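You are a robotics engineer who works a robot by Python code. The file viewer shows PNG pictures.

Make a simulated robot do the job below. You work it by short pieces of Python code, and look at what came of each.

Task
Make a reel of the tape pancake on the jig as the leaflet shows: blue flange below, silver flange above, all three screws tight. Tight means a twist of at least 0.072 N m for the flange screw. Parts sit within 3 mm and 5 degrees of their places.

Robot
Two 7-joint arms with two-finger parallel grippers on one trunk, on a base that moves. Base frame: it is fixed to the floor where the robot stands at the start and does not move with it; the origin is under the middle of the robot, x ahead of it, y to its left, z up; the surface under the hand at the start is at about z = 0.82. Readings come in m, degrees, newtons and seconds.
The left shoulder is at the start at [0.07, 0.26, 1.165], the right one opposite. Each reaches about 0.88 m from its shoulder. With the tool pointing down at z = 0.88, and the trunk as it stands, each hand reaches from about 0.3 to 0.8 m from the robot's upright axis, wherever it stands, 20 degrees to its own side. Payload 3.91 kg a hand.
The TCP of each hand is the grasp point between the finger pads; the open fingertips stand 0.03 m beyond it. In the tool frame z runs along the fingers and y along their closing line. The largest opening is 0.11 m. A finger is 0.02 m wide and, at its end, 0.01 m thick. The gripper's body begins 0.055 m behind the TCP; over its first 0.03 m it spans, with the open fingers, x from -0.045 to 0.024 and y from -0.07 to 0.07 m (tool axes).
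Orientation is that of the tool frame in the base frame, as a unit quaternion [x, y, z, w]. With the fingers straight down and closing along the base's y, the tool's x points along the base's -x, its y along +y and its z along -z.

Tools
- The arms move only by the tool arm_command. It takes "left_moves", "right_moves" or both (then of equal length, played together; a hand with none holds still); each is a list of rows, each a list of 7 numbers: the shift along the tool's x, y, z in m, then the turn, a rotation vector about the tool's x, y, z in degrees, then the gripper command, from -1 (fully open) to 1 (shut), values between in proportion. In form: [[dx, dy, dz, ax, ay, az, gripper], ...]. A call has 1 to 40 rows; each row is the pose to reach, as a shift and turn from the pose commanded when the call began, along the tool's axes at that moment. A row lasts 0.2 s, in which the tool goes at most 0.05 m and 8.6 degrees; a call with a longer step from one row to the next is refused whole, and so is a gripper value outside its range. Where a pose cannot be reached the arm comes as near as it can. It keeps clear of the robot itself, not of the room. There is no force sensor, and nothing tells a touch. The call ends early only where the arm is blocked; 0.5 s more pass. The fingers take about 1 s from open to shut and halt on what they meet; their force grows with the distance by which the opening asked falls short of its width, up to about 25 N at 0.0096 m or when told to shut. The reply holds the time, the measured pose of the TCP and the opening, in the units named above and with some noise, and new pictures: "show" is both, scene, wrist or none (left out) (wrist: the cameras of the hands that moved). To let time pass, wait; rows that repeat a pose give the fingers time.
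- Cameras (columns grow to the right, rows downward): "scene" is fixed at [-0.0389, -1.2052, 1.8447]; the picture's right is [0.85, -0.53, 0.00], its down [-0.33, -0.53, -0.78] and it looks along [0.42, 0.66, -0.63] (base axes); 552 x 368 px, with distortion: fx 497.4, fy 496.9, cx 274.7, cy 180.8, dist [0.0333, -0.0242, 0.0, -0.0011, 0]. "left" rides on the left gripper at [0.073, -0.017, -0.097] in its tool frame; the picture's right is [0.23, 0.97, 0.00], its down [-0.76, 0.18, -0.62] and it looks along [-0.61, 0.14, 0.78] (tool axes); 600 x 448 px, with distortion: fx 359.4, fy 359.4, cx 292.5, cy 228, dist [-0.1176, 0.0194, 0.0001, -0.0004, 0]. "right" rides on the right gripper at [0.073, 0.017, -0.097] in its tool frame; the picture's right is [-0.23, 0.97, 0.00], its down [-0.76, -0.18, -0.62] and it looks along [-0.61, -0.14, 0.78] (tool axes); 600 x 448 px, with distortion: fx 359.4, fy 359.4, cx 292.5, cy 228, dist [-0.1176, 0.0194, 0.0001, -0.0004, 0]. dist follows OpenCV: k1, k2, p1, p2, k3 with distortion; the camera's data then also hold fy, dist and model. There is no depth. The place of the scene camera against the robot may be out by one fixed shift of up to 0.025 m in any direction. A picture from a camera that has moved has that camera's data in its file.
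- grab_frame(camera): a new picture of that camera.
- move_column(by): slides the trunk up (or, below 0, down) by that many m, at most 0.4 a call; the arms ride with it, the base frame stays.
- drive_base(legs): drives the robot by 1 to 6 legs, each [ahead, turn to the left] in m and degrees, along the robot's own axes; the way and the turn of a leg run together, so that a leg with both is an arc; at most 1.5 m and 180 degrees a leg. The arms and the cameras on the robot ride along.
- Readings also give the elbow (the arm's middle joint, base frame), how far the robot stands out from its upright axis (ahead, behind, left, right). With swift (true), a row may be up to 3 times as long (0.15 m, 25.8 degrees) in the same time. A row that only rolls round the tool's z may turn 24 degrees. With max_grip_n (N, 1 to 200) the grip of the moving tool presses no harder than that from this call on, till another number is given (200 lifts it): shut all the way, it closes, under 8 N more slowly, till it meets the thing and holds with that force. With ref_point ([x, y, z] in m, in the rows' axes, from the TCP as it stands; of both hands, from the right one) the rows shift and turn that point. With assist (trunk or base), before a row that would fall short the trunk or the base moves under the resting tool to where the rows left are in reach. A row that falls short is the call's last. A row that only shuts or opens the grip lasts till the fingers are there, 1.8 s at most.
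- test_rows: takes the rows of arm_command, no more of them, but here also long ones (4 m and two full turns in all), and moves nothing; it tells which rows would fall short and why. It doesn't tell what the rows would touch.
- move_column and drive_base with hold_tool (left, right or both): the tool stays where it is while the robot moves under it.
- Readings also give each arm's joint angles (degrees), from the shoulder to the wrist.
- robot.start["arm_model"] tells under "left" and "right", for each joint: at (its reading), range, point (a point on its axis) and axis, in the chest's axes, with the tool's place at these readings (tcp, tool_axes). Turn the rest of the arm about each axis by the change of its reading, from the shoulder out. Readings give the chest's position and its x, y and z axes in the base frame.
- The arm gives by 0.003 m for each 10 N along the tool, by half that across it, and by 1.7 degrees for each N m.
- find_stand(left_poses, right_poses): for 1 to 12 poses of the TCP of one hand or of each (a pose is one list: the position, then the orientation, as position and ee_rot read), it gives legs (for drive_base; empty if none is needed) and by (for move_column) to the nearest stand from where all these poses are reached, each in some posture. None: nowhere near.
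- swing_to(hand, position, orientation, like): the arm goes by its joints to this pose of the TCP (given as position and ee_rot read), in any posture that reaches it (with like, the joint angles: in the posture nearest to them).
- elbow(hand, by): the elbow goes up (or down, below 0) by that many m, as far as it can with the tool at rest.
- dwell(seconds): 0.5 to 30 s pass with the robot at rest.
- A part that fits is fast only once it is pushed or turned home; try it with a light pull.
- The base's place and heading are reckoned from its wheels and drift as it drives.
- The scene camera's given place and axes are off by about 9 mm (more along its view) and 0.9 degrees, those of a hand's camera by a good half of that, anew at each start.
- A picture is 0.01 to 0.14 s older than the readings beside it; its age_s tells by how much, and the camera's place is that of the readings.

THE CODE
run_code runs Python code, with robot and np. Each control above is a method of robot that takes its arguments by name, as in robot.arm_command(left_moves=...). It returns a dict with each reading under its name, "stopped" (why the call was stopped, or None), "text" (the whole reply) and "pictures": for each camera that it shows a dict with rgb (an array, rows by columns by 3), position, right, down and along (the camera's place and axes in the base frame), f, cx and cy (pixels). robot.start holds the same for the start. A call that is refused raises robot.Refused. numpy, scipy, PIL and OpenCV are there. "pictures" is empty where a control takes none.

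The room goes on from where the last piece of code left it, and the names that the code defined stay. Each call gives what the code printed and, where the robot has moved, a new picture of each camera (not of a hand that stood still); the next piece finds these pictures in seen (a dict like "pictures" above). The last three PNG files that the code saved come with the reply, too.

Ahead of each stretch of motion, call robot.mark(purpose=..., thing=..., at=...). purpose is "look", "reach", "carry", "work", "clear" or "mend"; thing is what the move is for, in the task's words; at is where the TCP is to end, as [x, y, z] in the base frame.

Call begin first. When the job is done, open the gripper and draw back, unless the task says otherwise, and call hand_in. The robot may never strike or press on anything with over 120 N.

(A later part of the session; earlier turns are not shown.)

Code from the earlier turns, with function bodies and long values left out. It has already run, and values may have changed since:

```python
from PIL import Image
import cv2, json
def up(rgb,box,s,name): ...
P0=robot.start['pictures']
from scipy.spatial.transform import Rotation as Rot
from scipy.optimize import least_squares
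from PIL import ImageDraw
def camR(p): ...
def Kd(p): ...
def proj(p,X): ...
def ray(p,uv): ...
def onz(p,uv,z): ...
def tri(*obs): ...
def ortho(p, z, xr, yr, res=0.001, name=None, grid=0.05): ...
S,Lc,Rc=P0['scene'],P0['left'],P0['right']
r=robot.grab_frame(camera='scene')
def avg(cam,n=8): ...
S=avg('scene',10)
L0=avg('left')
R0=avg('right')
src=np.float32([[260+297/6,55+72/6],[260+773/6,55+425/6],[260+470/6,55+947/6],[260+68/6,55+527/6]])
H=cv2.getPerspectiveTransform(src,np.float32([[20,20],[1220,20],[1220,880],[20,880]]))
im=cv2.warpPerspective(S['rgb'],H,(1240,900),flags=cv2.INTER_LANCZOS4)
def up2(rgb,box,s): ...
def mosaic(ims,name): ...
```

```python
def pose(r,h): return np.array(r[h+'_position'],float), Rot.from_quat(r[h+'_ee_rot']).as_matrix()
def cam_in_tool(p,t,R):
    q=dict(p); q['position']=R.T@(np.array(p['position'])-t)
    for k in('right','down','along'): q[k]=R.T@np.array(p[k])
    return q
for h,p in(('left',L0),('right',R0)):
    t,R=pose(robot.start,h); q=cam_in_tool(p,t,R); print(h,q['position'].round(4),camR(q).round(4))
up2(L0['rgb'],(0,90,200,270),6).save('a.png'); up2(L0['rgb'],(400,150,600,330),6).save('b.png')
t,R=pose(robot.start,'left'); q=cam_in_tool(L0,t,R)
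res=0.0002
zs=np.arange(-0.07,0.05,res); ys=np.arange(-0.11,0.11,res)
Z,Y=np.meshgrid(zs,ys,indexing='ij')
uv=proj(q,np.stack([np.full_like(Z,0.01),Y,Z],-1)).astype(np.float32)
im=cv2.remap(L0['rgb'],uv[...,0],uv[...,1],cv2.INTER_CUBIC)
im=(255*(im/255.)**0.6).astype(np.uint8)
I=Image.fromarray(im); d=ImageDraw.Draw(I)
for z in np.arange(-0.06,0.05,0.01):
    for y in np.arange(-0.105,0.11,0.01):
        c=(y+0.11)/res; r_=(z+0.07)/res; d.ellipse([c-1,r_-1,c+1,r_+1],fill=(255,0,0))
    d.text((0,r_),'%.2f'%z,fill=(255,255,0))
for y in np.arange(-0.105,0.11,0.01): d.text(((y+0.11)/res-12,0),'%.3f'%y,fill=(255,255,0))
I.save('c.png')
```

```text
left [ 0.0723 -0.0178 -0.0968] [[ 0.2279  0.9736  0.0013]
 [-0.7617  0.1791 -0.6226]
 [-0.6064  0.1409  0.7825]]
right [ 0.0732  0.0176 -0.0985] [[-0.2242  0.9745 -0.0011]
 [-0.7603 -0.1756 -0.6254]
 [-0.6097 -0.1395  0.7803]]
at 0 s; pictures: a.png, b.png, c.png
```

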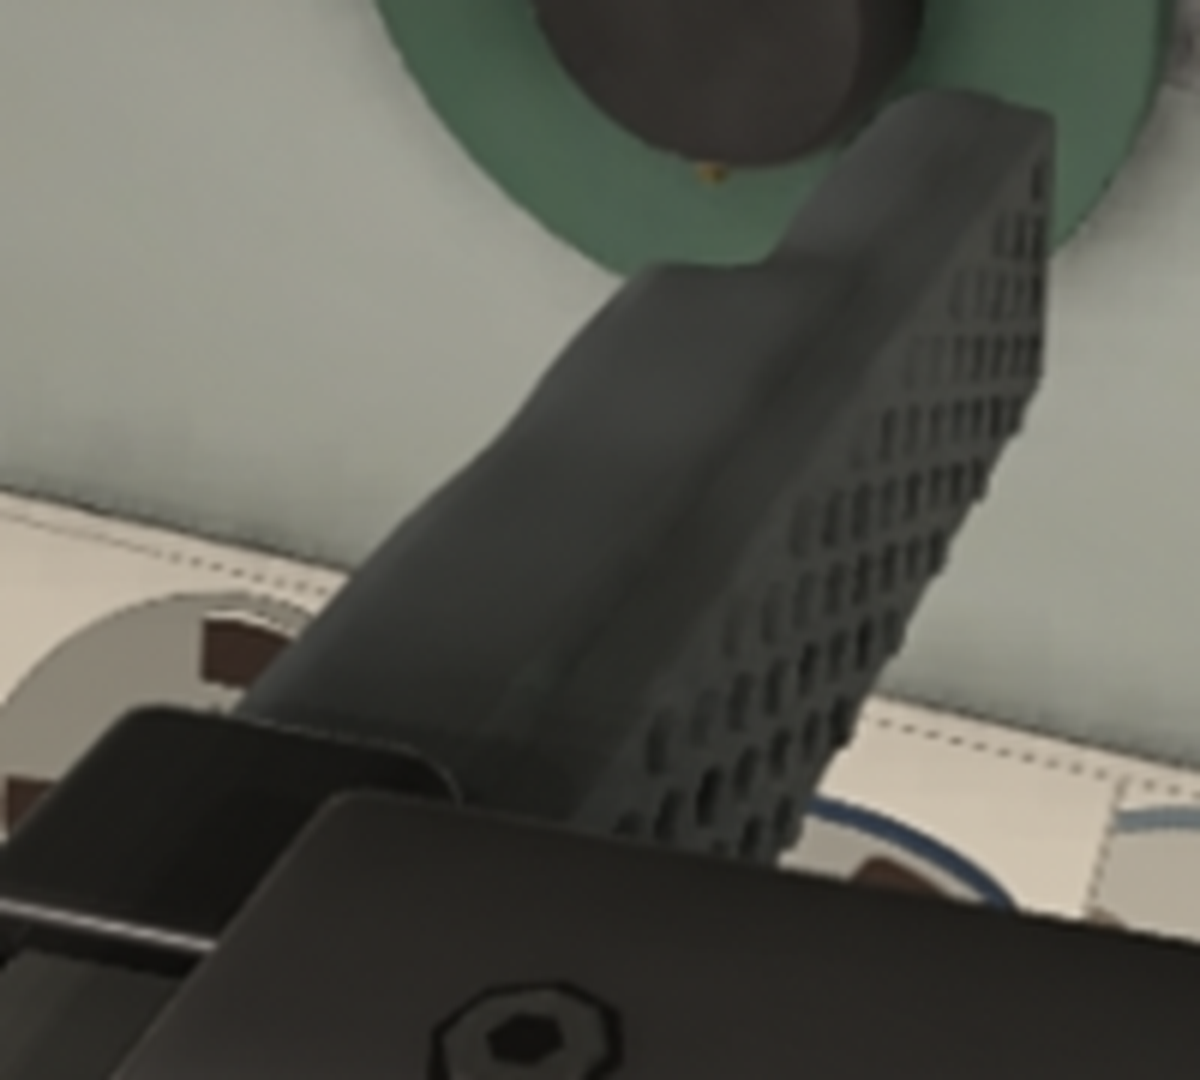

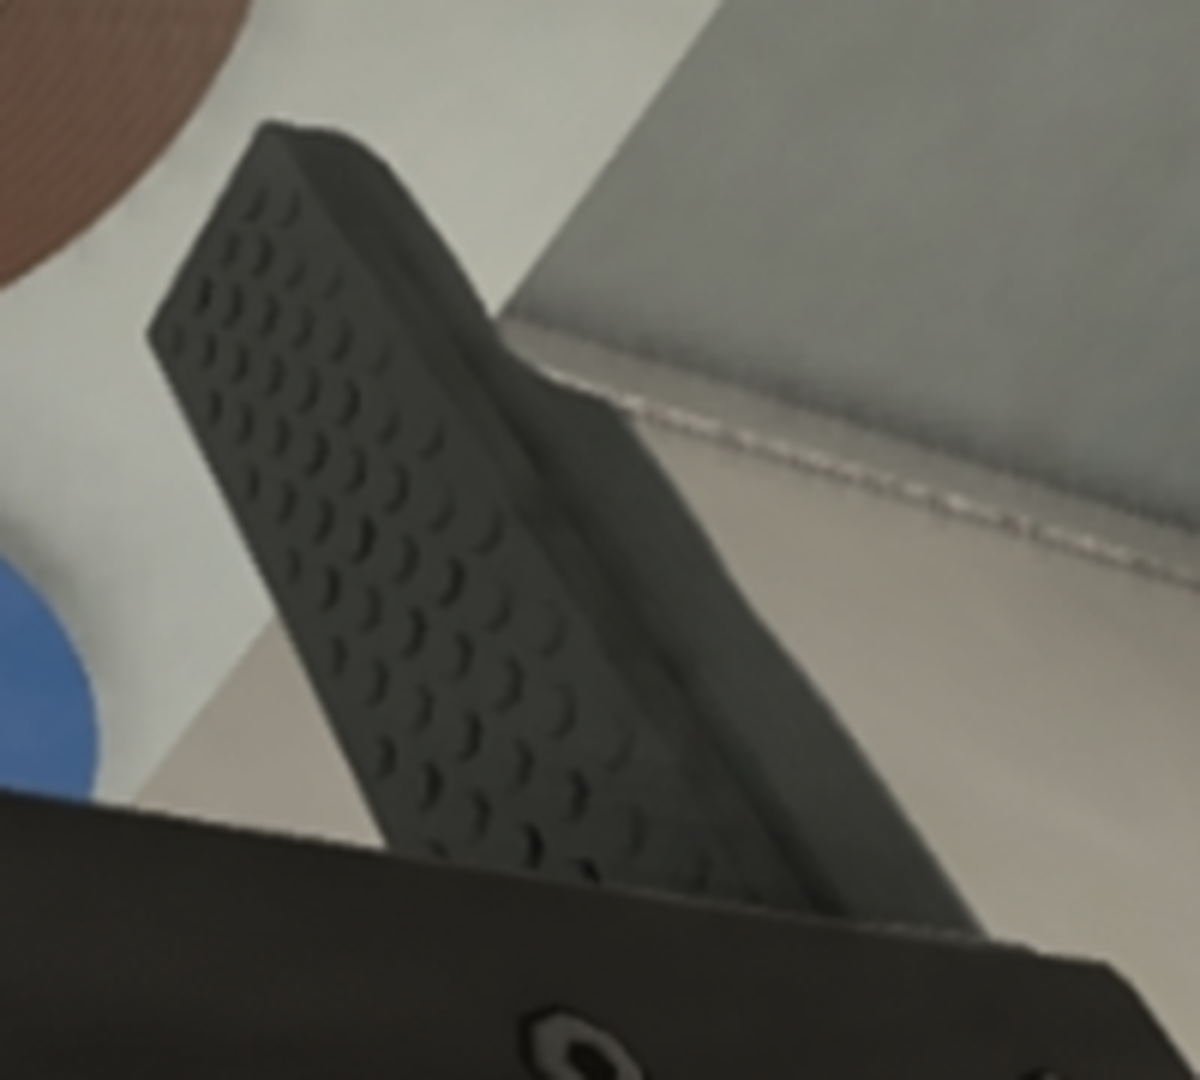

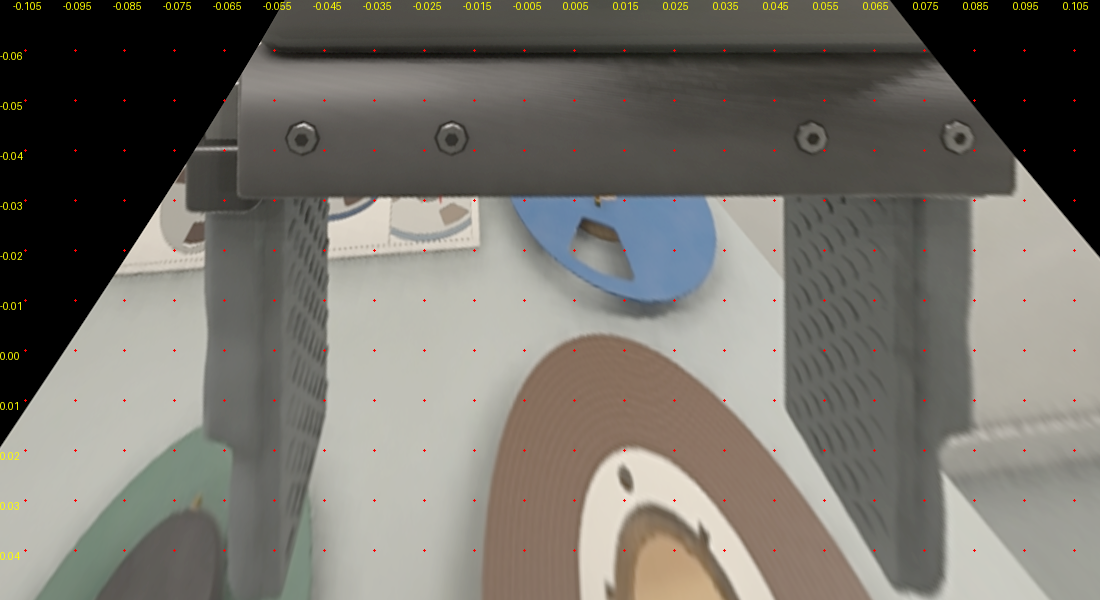

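```python
from scipy.spatial.transform import Slerp, RotationSpline
from scipy.interpolate import PchipInterpolator
def Rdown(a):
    a=np.radians(a); y=np.array([np.cos(a),np.sin(a),0]); z=np.array([0,0,-1.]); return np.c_[np.cross(y,z),y,z]
def Rz(a): return Rot.from_euler('z',a,degrees=True).as_matrix()
def gw(w): return float(np.clip(1-2*w/0.11,-1,1))
CMD={h:[np.array(robot.start[h+'_position'],float),Rdown(90),-1.0] for h in('left','right')}
LOG=[]; PICS={}
def dense(h,wps,N=400):
    # wps: list of (pos,R,grip); smooth path through them
    P=[CMD[h][0]]+[np.array(w[0],float) for w in wps]; Rs=[CMD[h][1]]+[w[1] for w in wps]; G=[CMD[h][2]]+[w[2] for w in wps]
    ang=[np.degrees(Rot.from_matrix(Rs[i].T@Rs[i+1]).magnitude()) for i in range(len(wps))]
    L=[max(np.linalg.norm(P[i+1]-P[i])/0.05,ang[i]/8.6,1e-3) for i in range(len(wps))]
    s=np.r_[0,np.cumsum(L)]
    fp=PchipInterpolator(s,np.array(P)); fr=Slerp(s,Rot.from_matrix(np.array(Rs))); fg=lambda u:np.interp(u,s,G)
    return s[-1],fp,fr,fg
def mkrows(h,poses):
    t0,R0_,_=CMD[h]; rows=[]
    for t,R,g in poses:
        rows.append([*map(float,R0_.T@(t-t0)),*map(float,Rot.from_matrix(R0_.T@R).as_rotvec(degrees=True)),float(np.clip(g,-1,1))])
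    return rows
def ease(n,k=0.25):
    u=np.linspace(0,1,401); v=np.clip(np.minimum(u,1-u)/k,0,1)*0.8+0.2; c=np.r_[0,np.cumsum((v[1:]+v[:-1])/2)]; c/=c[-1]
    return np.interp(np.arange(1,n+1)/n,u,c)
def sample(h,wps,n):
    T,fp,fr,fg=dense(h,wps); us=np.clip(ease(n)*T,0,T)
    return [(fp(u),fr(u).as_matrix(),fg(u)) for u in us]
def stepmax(h,poses):
    pr=CMD[h]; m=0
    for p in poses:
        m=max(m,np.linalg.norm(p[0]-pr[0])/0.05,np.degrees(Rot.from_matrix(pr[1].T@p[1]).magnitude())/8.6); pr=p
    return m
def plan(paths,speed=0.9,n=None):
    if n is None:
        for n in range(1,200):
            if all(stepmax(h,sample(h,w,n))<=speed for h,w in paths.items()): break
    return {h:sample(h,w,n) for h,w in paths.items()}
def report(r,hs):
    for h in hs:
        t,R=pose(r,h)
        print(h,'pos',t.round(4),'err mm',((t-CMD[h][0])*1000).round(1),'rot err',Rot.from_matrix(R@CMD[h][1].T).as_rotvec(degrees=True).round(2),'open',r[h+'_opening'],'q',r[h+'_joint angles'],'elb',r[h+'_elbow'])
    print('t',r['t'],'stopped',r['stopped'],'chest',r['chest position'])
def run(pl,hold=0,quiet=False,**kw):
    global last
    pl={h:list(p)+[p[-1]]*hold for h,p in pl.items()}
    n=len(next(iter(pl.values())))
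    for i in range(0,n,40):
        args={h+'_moves':mkrows(h,p[i:i+40]) for h,p in pl.items()}
        r=robot.arm_command(**args,**kw); last=r; LOG.append(r)
        for h,p in pl.items():
            e=p[i:i+40][-1]; CMD[h]=[np.array(e[0]),np.array(e[1]),float(e[2])]
        if r['stopped']:
            print('STOPPED',r['text']); break
    if not quiet: report(r,pl.keys())
    return r
def go(left=None,right=None,speed=0.9,n=None,hold=0,**kw):
    paths={h:w for h,w in(('left',left),('right',right)) if w}
    return run(plan(paths,speed,n),hold,**kw)
def test(left=None,right=None,speed=0.95):
    paths={h:w for h,w in(('left',left),('right',right)) if w}
    pl=plan(paths,speed); n=len(next(iter(pl.values())))
    if n>40: pl=plan(paths,n=40)
    r=robot.test_rows(**{h+'_moves':mkrows(h,p) for h,p in pl.items()}); print(n,r['text']); return r
def snap(name,cam):
    p=dict(robot.grab_frame(camera=cam)['pictures'][cam]); p['cam']=cam
    if cam!='scene': p['cmd']=[np.array(CMD[cam][0]),np.array(CMD[cam][1])]
    PICS[name]=p; return p
for nme,p,c in(('L0',L0,'left'),('R0',R0,'right'),('S0',S,'scene')):
    p['cam']=c; PICS[nme]=p
    if c!='scene': p['cmd']=[np.array(CMD[c][0]),np.array(CMD[c][1])]
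r=test(left=[((0.58,0.11,1.10),Rdown(110),-1),((0.66,0.18,0.96),Rdown(198),0),((0.66,0.18,0.87),Rdown(198),0)])
print(r.keys())
r=test(left=[((0.58,0.11,1.10),Rdown(110),-1),((0.66,0.18,0.96),Rdown(198),0),((0.45,0.1,0.96),Rdown(190),0),((0.385,-0.15,0.96),Rdown(180),0),((0.385,-0.15,0.86),Rdown(180),0)])
```

```text
22 every row is in reach
dict_keys(['stopped', 'text', 'every row is in reach', 'pictures'])
48 every row is in reach
at 0 s; pictures: scene
```

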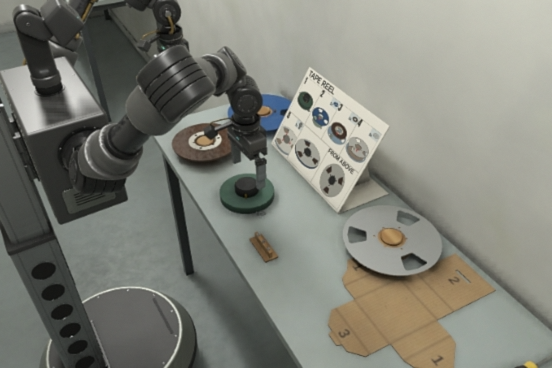

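```python
robot.mark(purpose='reach',thing='blue flange',at=[0.66,0.18,0.87])
go(left=[((0.57,0.11,1.10),Rdown(110),-0.6)])
p=snap('L1','left'); Image.fromarray(p['rgb']).rotate(180).resize((1200,896),Image.LANCZOS).save('a.png')
q=cam_in_tool(p,*p['cmd']); print(q['position'].round(4),camR(q).round(4))
q=cam_in_tool(p,*pose(last,'left')); print(q['position'].round(4),camR(q).round(4))
```

```text
left pos [0.5707 0.111  1.0995] err mm [ 0.7  1.  -0.5] rot err [-0.25  0.07 -0.08] open 0.0883 q [132.3, 4.4, -130.8, 83.4, -58.1, 46.0, -173.2] elb [0.3629, 0.2665, 1.4052]
t 2.1 stopped None chest [0.0004, -0.0009, 1.166]
[ 0.0733 -0.0161 -0.0961] [[ 0.2283  0.9736  0.0022]
 [-0.7633  0.1803 -0.6204]
 [-0.6044  0.1399  0.7843]]
[ 0.0746 -0.0172 -0.0963] [[ 2.296e-01  9.733e-01 -7.000e-04]
 [-7.614e-01  1.791e-01 -6.231e-01]
 [-6.063e-01  1.435e-01  7.822e-01]]
at 2 s; pictures: scene, left, a.png
```

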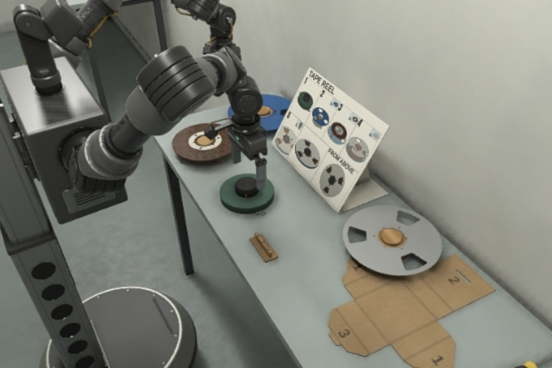

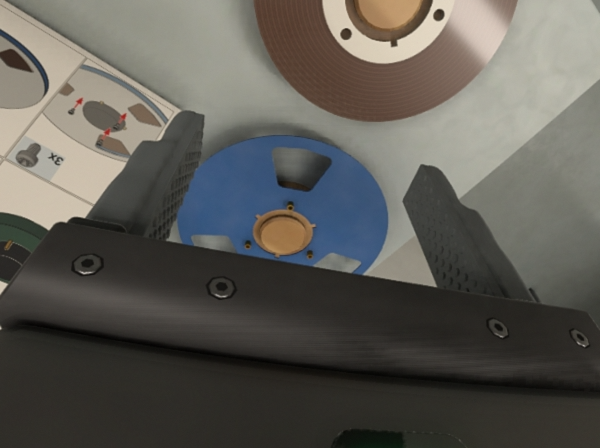

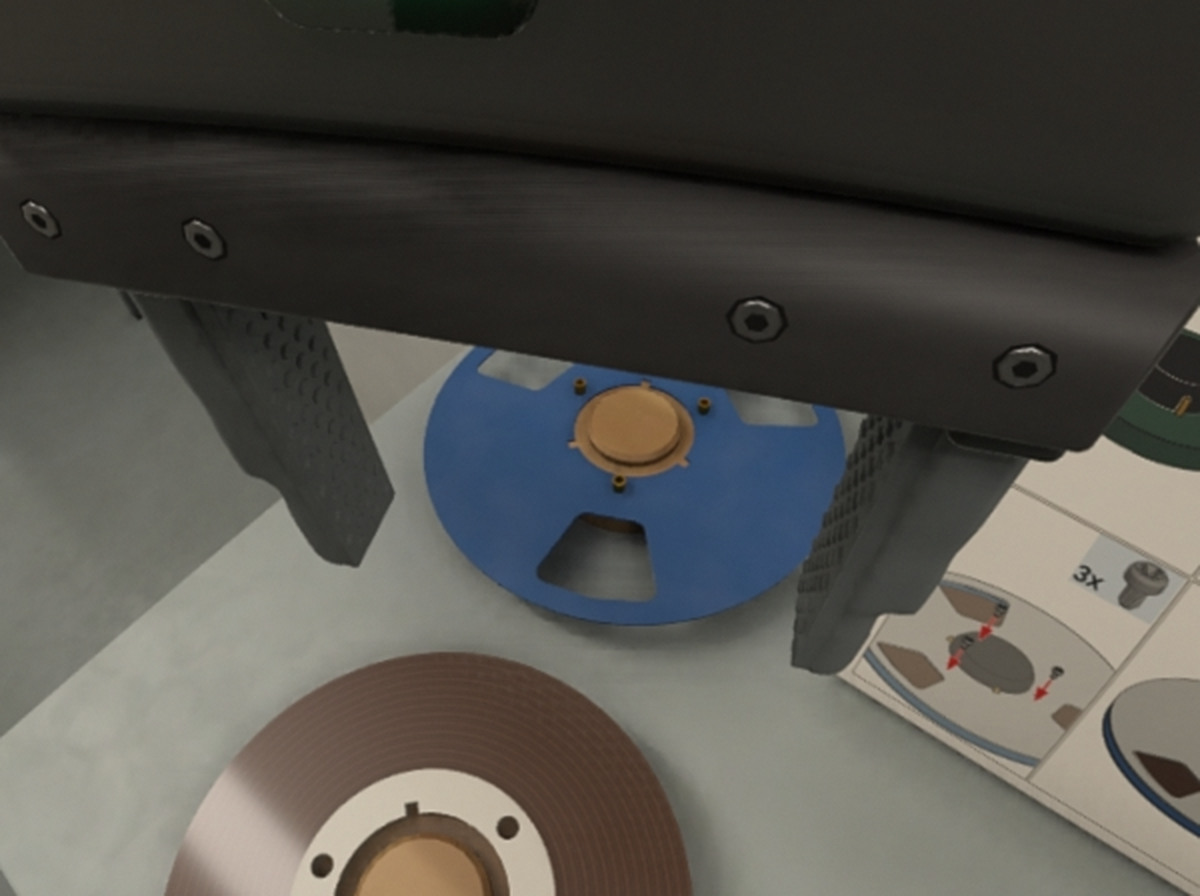

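```python
p=PICS['L1']
up2(p['rgb'],(0,40,180,230),6).rotate(180).save('a.png')
up2(p['rgb'],(170,125,395,285),6).rotate(180).save('b.png')
mosaic([up2(p['rgb'],(0,205,60,295),8).rotate(180),up2(p['rgb'],(10,135,70,175),12).rotate(180)],'c.png')
```

```text
at 2 s; pictures: a.png, b.png, c.png
```

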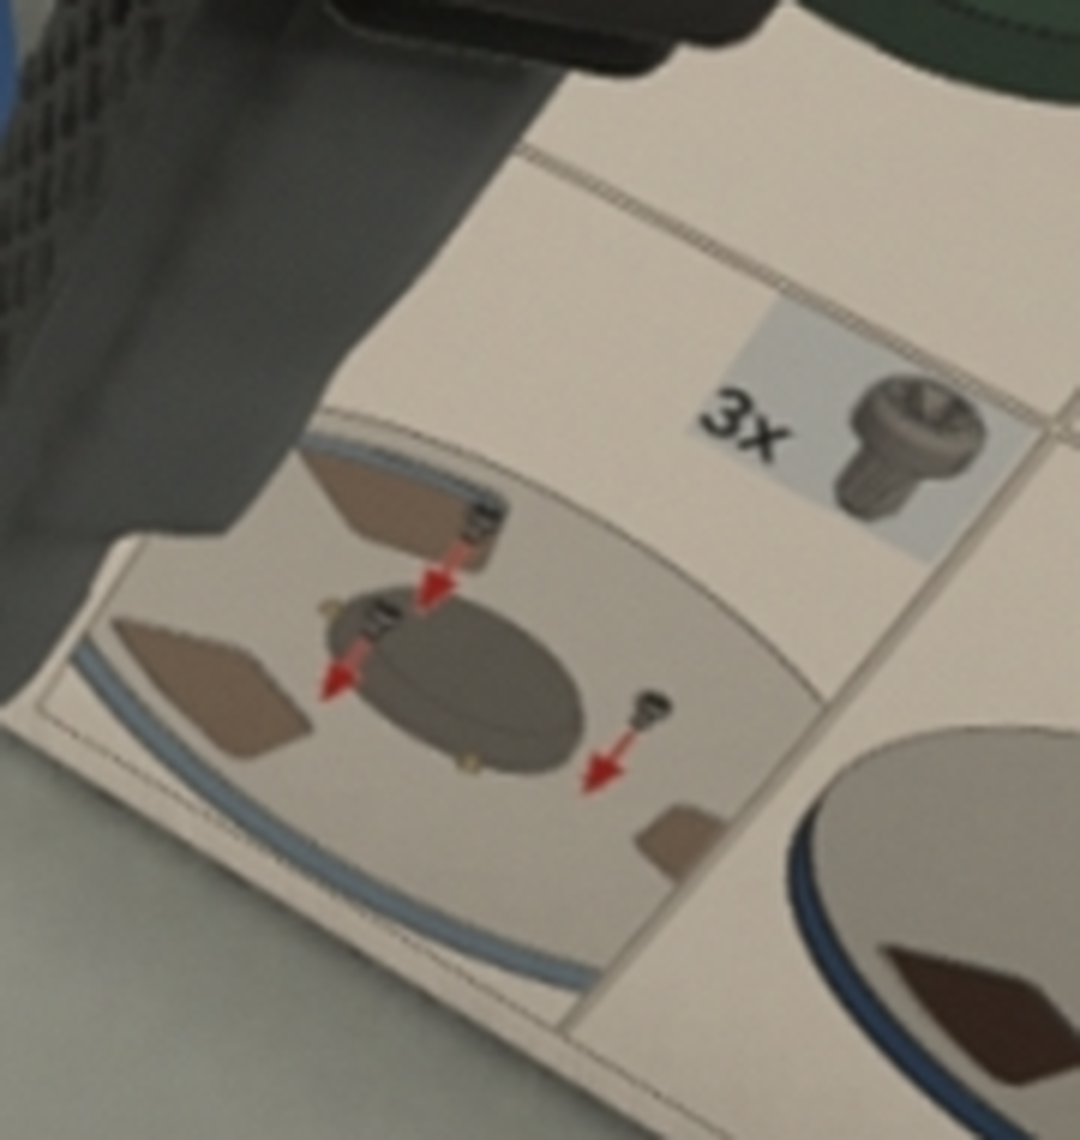

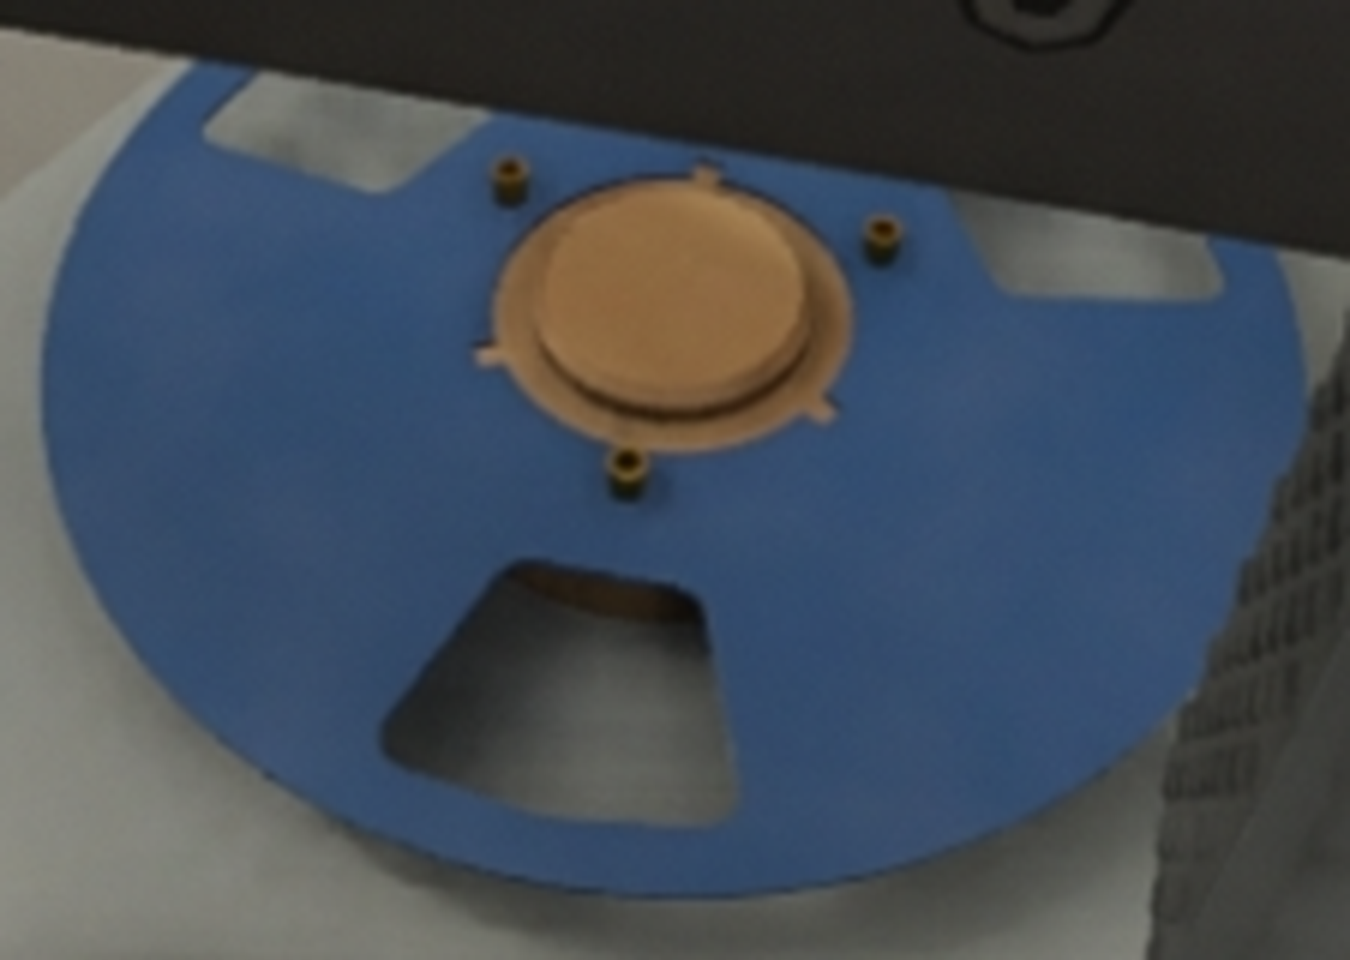

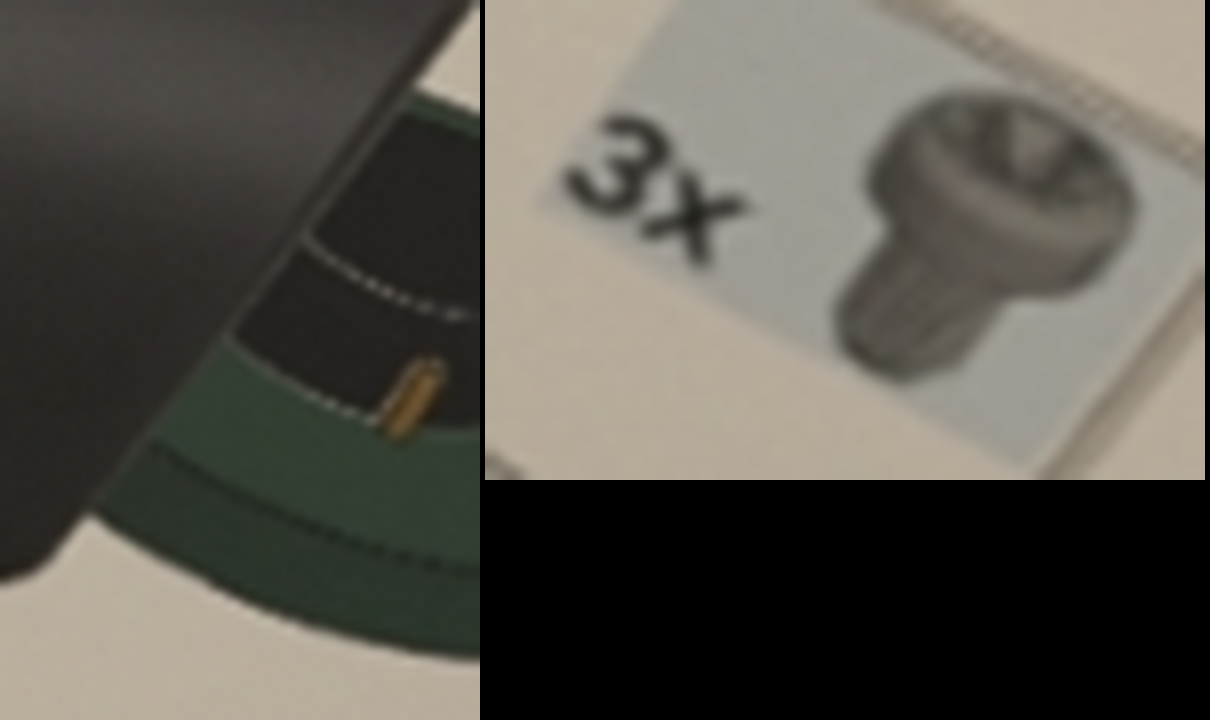

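```python
def crop(p,c,hw,s,g=1.0,marks=None):
    x0=int(round(c[0]))-hw; y0=int(round(c[1]))-hw
    im=Image.fromarray(p['rgb']).crop((x0,y0,x0+2*hw,y0+2*hw)).resize((2*hw*s,2*hw*s),Image.BICUBIC)
    if g!=1: im=Image.fromarray((255*(np.array(im)/255.)**g).astype(np.uint8))
    d=ImageDraw.Draw(im); st=5 if hw<=25 else 10
    for x in range((x0//st+1)*st,x0+2*hw,st):
        X=(x-x0+.5)*s; d.line([(X,0),(X,6)],fill=(255,0,0)); d.text((X-8,7),str(x),fill=(255,255,0))
    for y in range((y0//st+1)*st,y0+2*hw,st):
        Y=(y-y0+.5)*s; d.line([(0,Y),(6,Y)],fill=(255,0,0)); d.text((8,Y-5),str(y),fill=(255,255,0))
        for x in range((x0//st+1)*st,x0+2*hw,st):
            X=(x-x0+.5)*s; d.point([(X,Y),(X+1,Y),(X,Y+1),(X+1,Y+1)],fill=(255,0,0))
    if marks is not None:
        for m in np.array(marks).reshape(-1,2):
            X=(m[0]-x0+.5)*s; Y=(m[1]-y0+.5)*s; d.ellipse([X-1.5,Y-1.5,X+1.5,Y+1.5],fill=(0,255,255))
    return im
mosaic([crop(R0,(160,215),35,9,0.6),crop(R0,(440,155),35,9,0.6)],'a.png')
mosaic([crop(L0,(165,130),35,9,0.6),crop(L0,(440,190),35,9,0.6)],'b.png')
p=PICS['L1']
mosaic([crop(p,(195,135),35,9,0.6),crop(p,(420,185),35,9,0.6)],'c.png')
```

```text
at 2 s; pictures: a.png, b.png, c.png
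```

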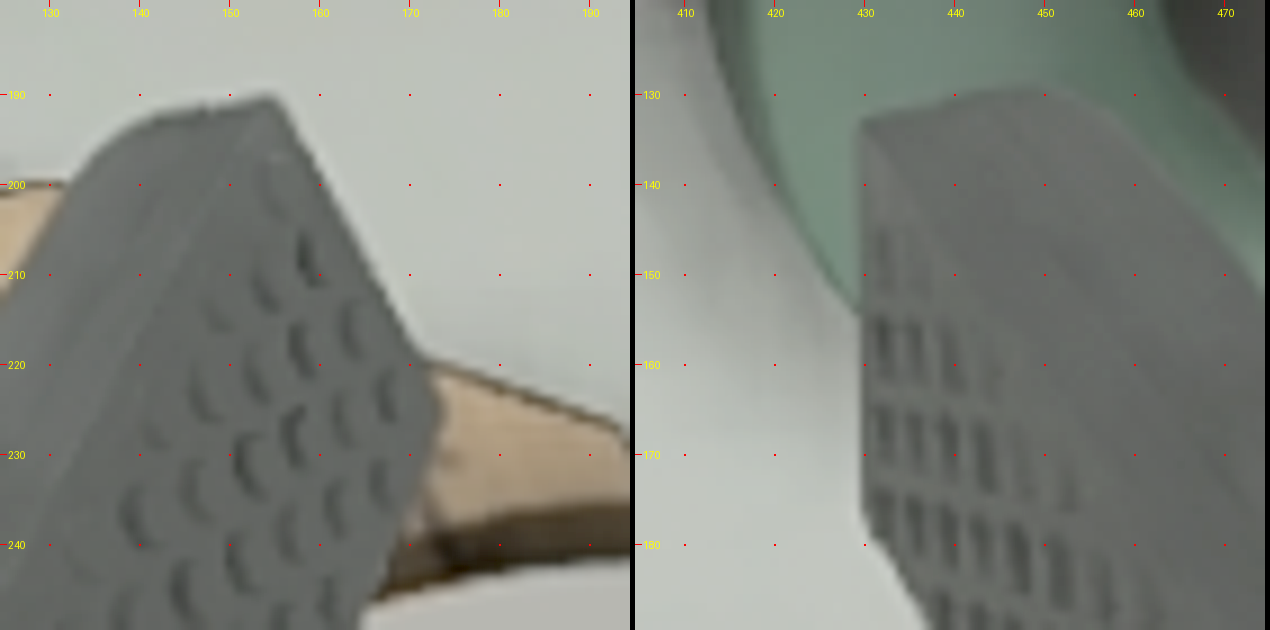

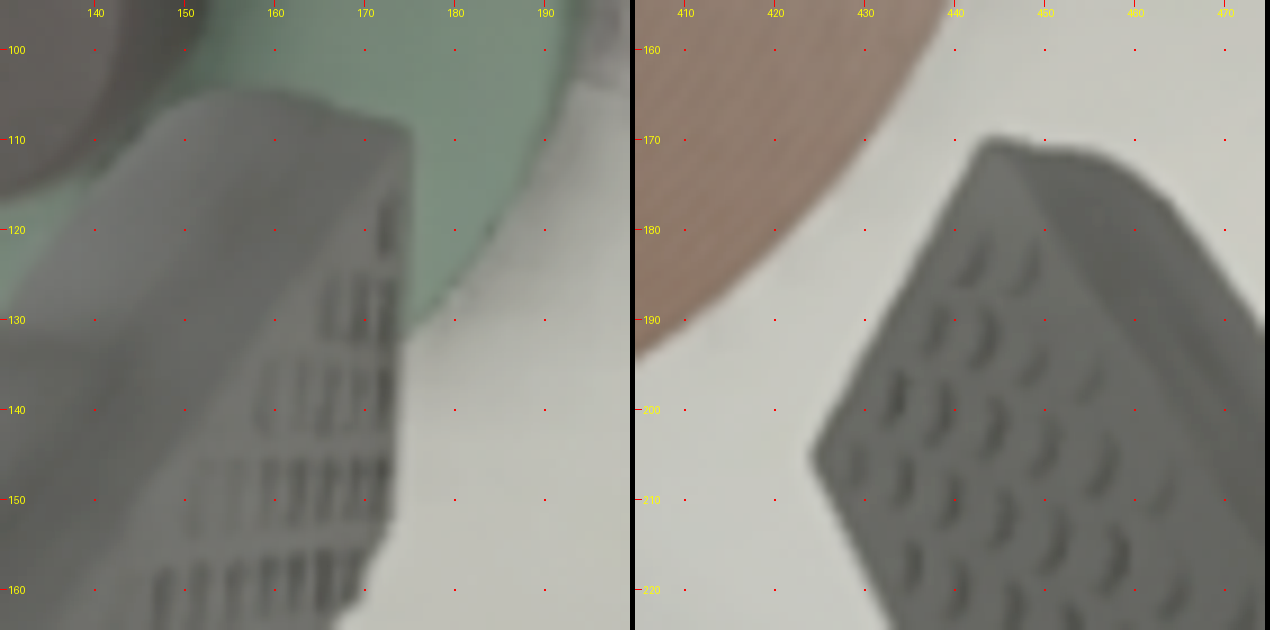

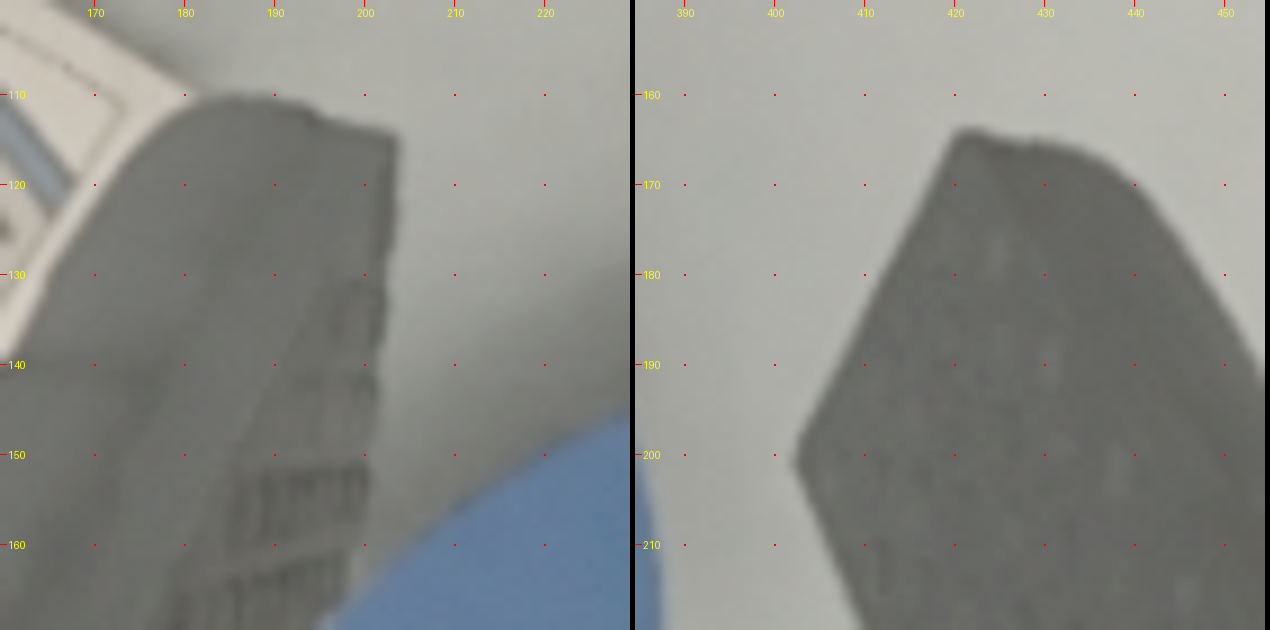

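```python
go(left=[((0.645,0.165,0.99),Rdown(170),gw(0.035))])
p=snap('L2','left'); Image.fromarray(p['rgb']).resize((1200,896),Image.LANCZOS).save('a.png')
q=cam_in_tool(p,*p['cmd']); print(q['position'].round(4),camR(q).round(4))
q=cam_in_tool(p,*pose(last,'left')); print(q['position'].round(4),camR(q).round(4))
mosaic([crop(p,(270,150),35,9,0.6),crop(p,(355,170),35,9,0.6)],'b.png')
```

```text
left pos [0.6456 0.1651 0.9907] err mm [0.6 0.1 0.7] rot err [0.01 0.16 0.02] open 0.0354 q [113.9, 6.1, -130.4, 64.7, -65.2, 37.2, -131.5] elb [0.4246, 0.2777, 1.3005]
t 4.9 stopped None chest [0.0002, -0.0009, 1.166]
[ 0.0736 -0.0194 -0.0956] [[ 0.2303  0.9731 -0.0028]
 [-0.7619  0.1784 -0.6226]
 [-0.6053  0.1454  0.7826]]
[ 0.0738 -0.0185 -0.0949] [[ 0.2299  0.9732 -0.    ]
 [-0.7618  0.1799 -0.6223]
 [-0.6056  0.143   0.7829]]
at 5 s; pictures: scene, left, a.png, b.png
```

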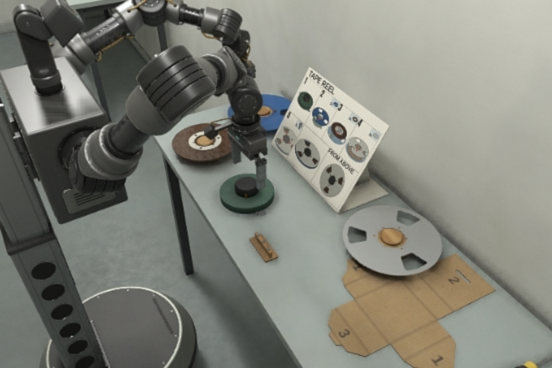

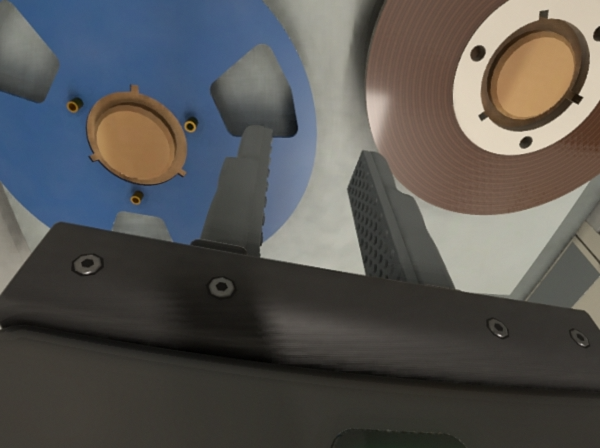

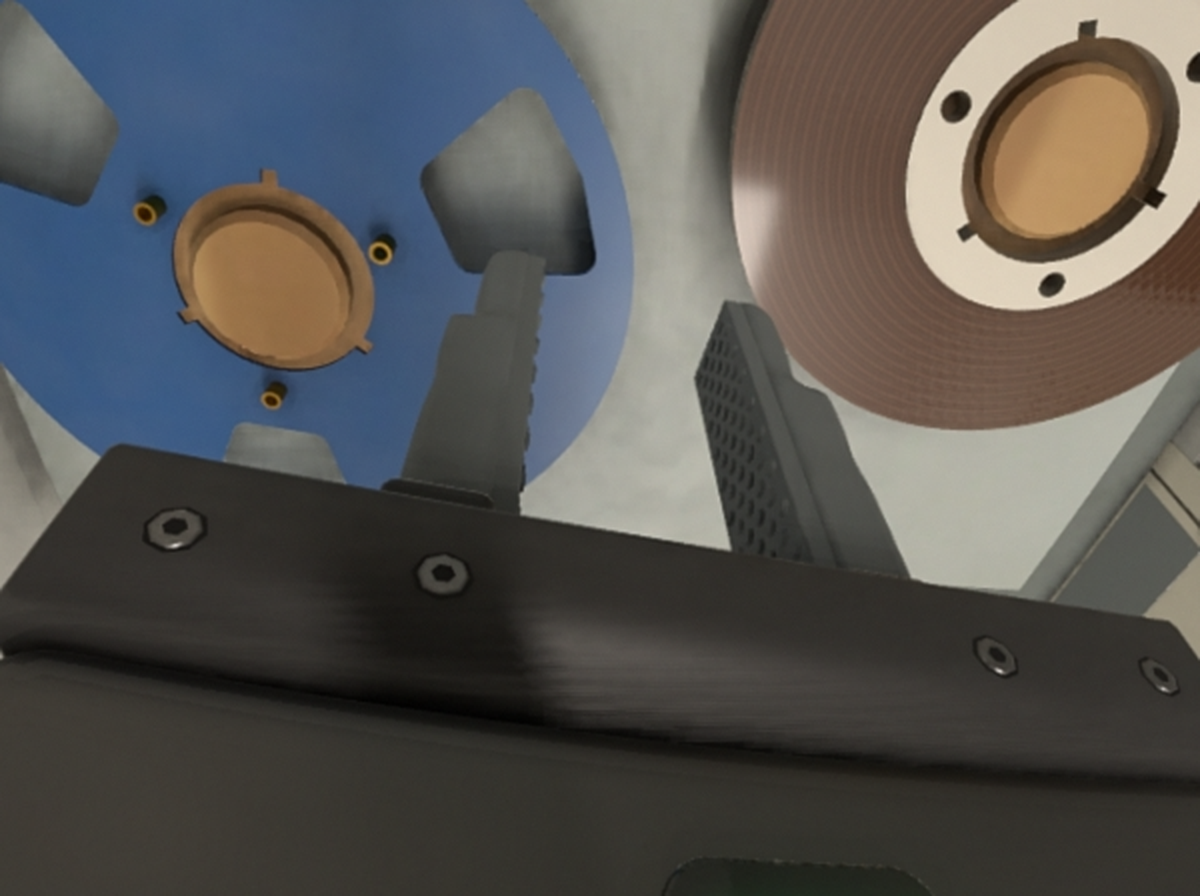

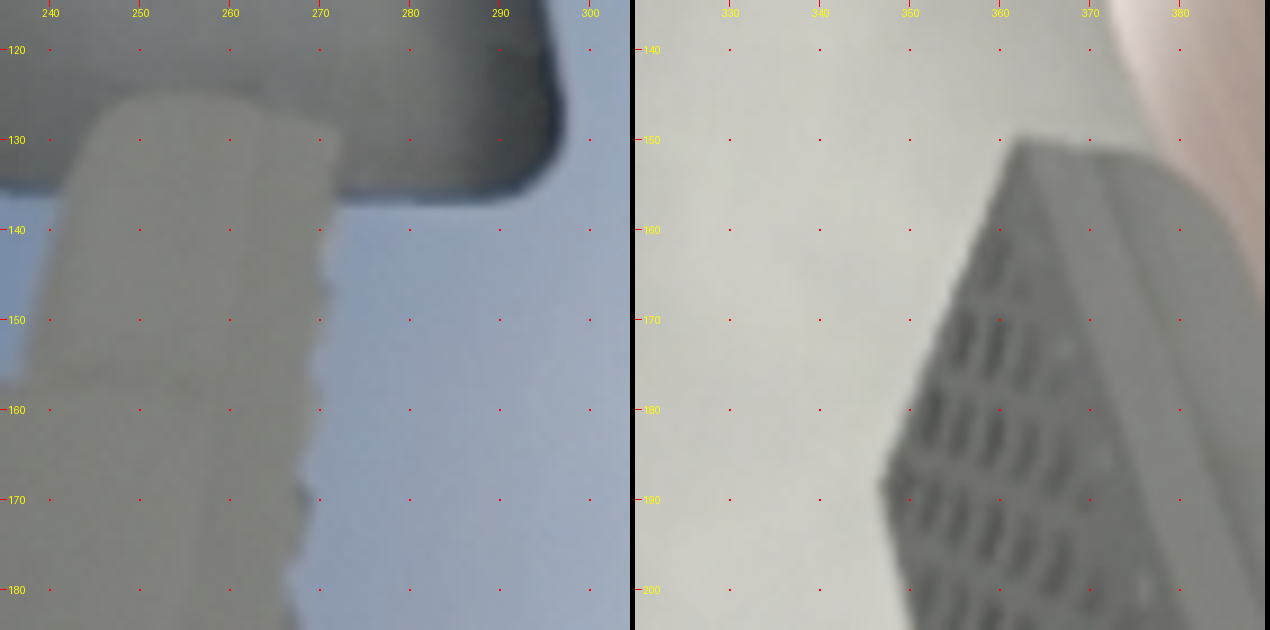

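```python
from scipy.ndimage import map_coordinates, gaussian_filter
def ortn(M):
    U,_,Vt=np.linalg.svd(M); return U@Vt
MNT={'left':(np.array([0.073,-0.017,-0.097]),ortn(np.array([[0.229,0.9734,0],[-0.7617,0.1792,-0.6226],[-0.606,0.1426,0.7826]]))),
     'right':(np.array([0.073,0.017,-0.097]),ortn(np.array([[-0.229,0.9734,0],[-0.7617,-0.1792,-0.6226],[-0.606,-0.1426,0.7826]])))}
V={}; PRI={}
def par(n,v,sd=None):
    V[n]=np.atleast_1d(np.array(v,float)).copy()
    if sd is not None: PRI[n]=(V[n].copy(),np.ones_like(V[n])*sd)
    elif n in PRI: del PRI[n]
def rv(v): return cv2.Rodrigues(np.asarray(v,float))[0]
for h in('left','right'): par('m_'+h,np.zeros(6),np.array([.005]*3+[.009]*3))
par('m_scene',np.zeros(6),np.array([.02]*3+[.016]*3))
def given_tool(p):
    m,Rm=MNT[p['cam']]; R=ortn(camR(p)).T@Rm; return np.array(p['position'])-R@m,R
def reg(name,wc=0.5,sd=(0.0007,0.002)):
    p=PICS[name]
    if p['cam']=='scene': return
    t,R=given_tool(p); tc,Rc_=p['cmd']
    d=Rot.from_matrix(Rc_@R.T).as_rotvec()
    p['tool']=(t+wc*(tc-t),rv(d*wc)@R); par('d_'+name,np.zeros(6),np.array([sd[0]]*3+[sd[1]]*3))
def toolof(name):
    t,R=PICS[name]['tool']; d=V['d_'+name]; return t+d[:3],rv(d[3:])@R
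def mount(h):
    m,Rm=MNT[h]; d=V['m_'+h]; return m+d[:3],rv(d[3:])@Rm
def C(name,intool=False):
    p=PICS[name]; q=dict(p)
    if p['cam']=='scene':
        d=V['m_scene']; pos=np.array(p['position'])+d[:3]; Rc_=rv(d[3:])@ortn(camR(p))
    else:
        pos,Rc_=mount(p['cam'])
        if not intool:
            t,R=toolof(name); pos=t+R@pos; Rc_=Rc_@R.T
    q['position']=pos; q['right'],q['down'],q['along']=Rc_; return q
def nray(name,uv):
    K,d=Kd(PICS[name]); n=cv2.undistortPointsIter(np.asarray(uv,float).reshape(-1,1,2),K,d,None,None,(3,50,1e-10)).reshape(-1,2); return np.c_[n,np.ones(len(n))]
OBS={}   # key -> (picture, residual fn taking the camera)
def ptobs(key,name,fn,uv,sd=0.5,intool=False):
    uv=np.array(uv,float)
    OBS[key]=(name,intool,lambda c:((proj(c,fn())-uv)/sd).ravel())
def resid(keys,free):
    cams={}; out=[]
    for k in keys:
        name,it,f=OBS[k]
        if (name,it) not in cams: cams[name,it]=C(name,it)
        out.append(f(cams[name,it]))
    r=np.concatenate(out); r=np.sign(r)*np.sqrt(4*np.log1p(r*r/4))
    return np.concatenate([r]+[(V[n]-PRI[n][0])/PRI[n][1] for n in free if n in PRI])
def solve(free=None,keys=None,show=True,nfev=30):
    free=list(V) if free is None else free; keys=list(OBS) if keys is None else keys
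    sz=np.cumsum([0]+[len(V[n]) for n in free])
    def setx(x):
        for i,n in enumerate(free): V[n]=x[sz[i]:sz[i+1]].copy()
    def f(x): setx(x); return resid(keys,free)
    def jac(x):
        f0=f(x); J=np.zeros((len(f0),len(x)))
        for i in range(len(x)):
            y=x.copy(); y[i]+=1e-6; J[:,i]=(f(y)-f0)/1e-6
        return J
    s=least_squares(f,np.concatenate([V[n] for n in free]),jac,x_scale='jac',max_nfev=nfev,ftol=1e-5); setx(s.x)
    sd=np.sqrt(np.diag(np.linalg.pinv(s.jac.T@s.jac)))
    if show:
        print('rms',np.sqrt(np.mean(s.fun**2)).round(2),len(s.fun))
        for i,n in enumerate(free):
            if show is True or any(n.startswith(a) for a in show): print(' ',n,(V[n]*1000).round(1),'+-',(sd[sz[i]:sz[i+1]]*1000).round(1))
np.set_printoptions(suppress=True,linewidth=200)
par('fing',[0.01,0.03],0.001)
def fing(name,w,pts):
    for (sx,sy),uv in pts.items():
        ptobs((name,'f',sx,sy),name,lambda sx=sx,sy=sy:np.array([sx*V['fing'][0],sy*w/2,V['fing'][1]]),uv,0.7,True)
for n in('L0','L1','L2','R0'): reg(n)
fing('R0',0.11,{(1,-1):(155,189.6),(-1,-1):(173.8,224.5),(1,1):(429.5,132.5),(-1,1):(429.6,178)})
fing('L0',0.11,{(1,-1):(175.4,108.2),(-1,-1):(173,154),(1,1):(443.3,169.3),(-1,1):(423.7,205)})
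fing('L1',0.088,{(1,-1):(204,114.3),(1,1):(420.2,163.3),(-1,1):(401.8,200.5)})
fing('L2',0.035,{(1,-1):(272.6,129),(1,1):(361.5,149.3),(-1,1):(346.5,188.3)})
def pol(o,r,a,dz=0):
    o=V[o]; return np.array([o[0]+r*np.cos(o[3]+np.radians(a)),o[1]+r*np.sin(o[3]+np.radians(a)),o[2]+dz])
par('pan',[0.483,0.149,0.855,np.radians(-13)]); par('blue',[0.75,0.21,0.85,np.radians(198)])
par('rs',0.048,0.003); par('post',0.007,0.003)
def near(name,fn,angs,uvs,key,sd=0.7):
    c=C(name)
    for uv in uvs:
        a=min(angs,key=lambda a:np.linalg.norm(proj(c,fn(a))-uv)); ptobs((name,key,a),name,lambda a=a:fn(a),uv,sd)
A3=[0,120,240]
ph=lambda a:pol('pan',V['rs'][0],a); bp=lambda a:pol('blue',V['rs'][0],a,V['post'][0])
near('L0',ph,A3,[(340.3,109.7),(394.7,139),(339,168.7)],'ph'); near('L1',ph,A3,[(346,34),(439,15)],'ph'); near('L2',ph,A3,[(477.7,52.7),(525.5,142)],'ph')
near('L1',bp,A3,[(289.8,207.8),(309.5,256.5),(247.5,246.5)],'bp'); near('L2',bp,A3,[(190,126),(72,106.5),(135.5,199.5)],'bp')
solve()
```

```text
rms 0.49 100
  m_left [-7.8 -6.9 -2.7  3.6 -5.6  1.7] +- [0.6 0.5 1.  4.2 3.3 2.3]
  m_right [-0.5  1.1  3.7 -0.6  0.3  5.8] +- [1.1 1.3 1.2 8.3 8.2 3.2]
  m_scene [-0. -0.  0. -0.  0. -0.] +- [20. 20. 20. 16. 16. 16.]
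  fing [ 9.6 30. ] +- [0.1 1. ]
  d_L0 [-0.1  0.4  0.1  1.1  0.2  0.5] +- [0.7 0.7 0.7 1.8 1.9 1.9]
  d_L1 [ 0.1 -0.5 -0.2 -1.3 -0.3  0.2] +- [0.6 0.6 0.7 1.8 1.8 1.8]
  d_L2 [ 0.   0.1  0.1  0.3  0.1 -0. ] +- [0.7 0.6 0.7 2.  1.9 1.8]
  d_R0 [ 0.  0.  0.  0. -0.  0.] +- [0.7 0.7 0.7 2.  2.  2. ]
  pan [ 491.3  147.   854.1 -237. ] +- [1.1 0.7 2.  5.9]
  blue [ 766.4  215.4  847.3 3517.8] +- [1.5 1.4 4.2 6.3]
  rs [47.6] +- [0.4]
  post [7.] +- [3.]
at 5 s; pictures: none, as the robot has not moved
```

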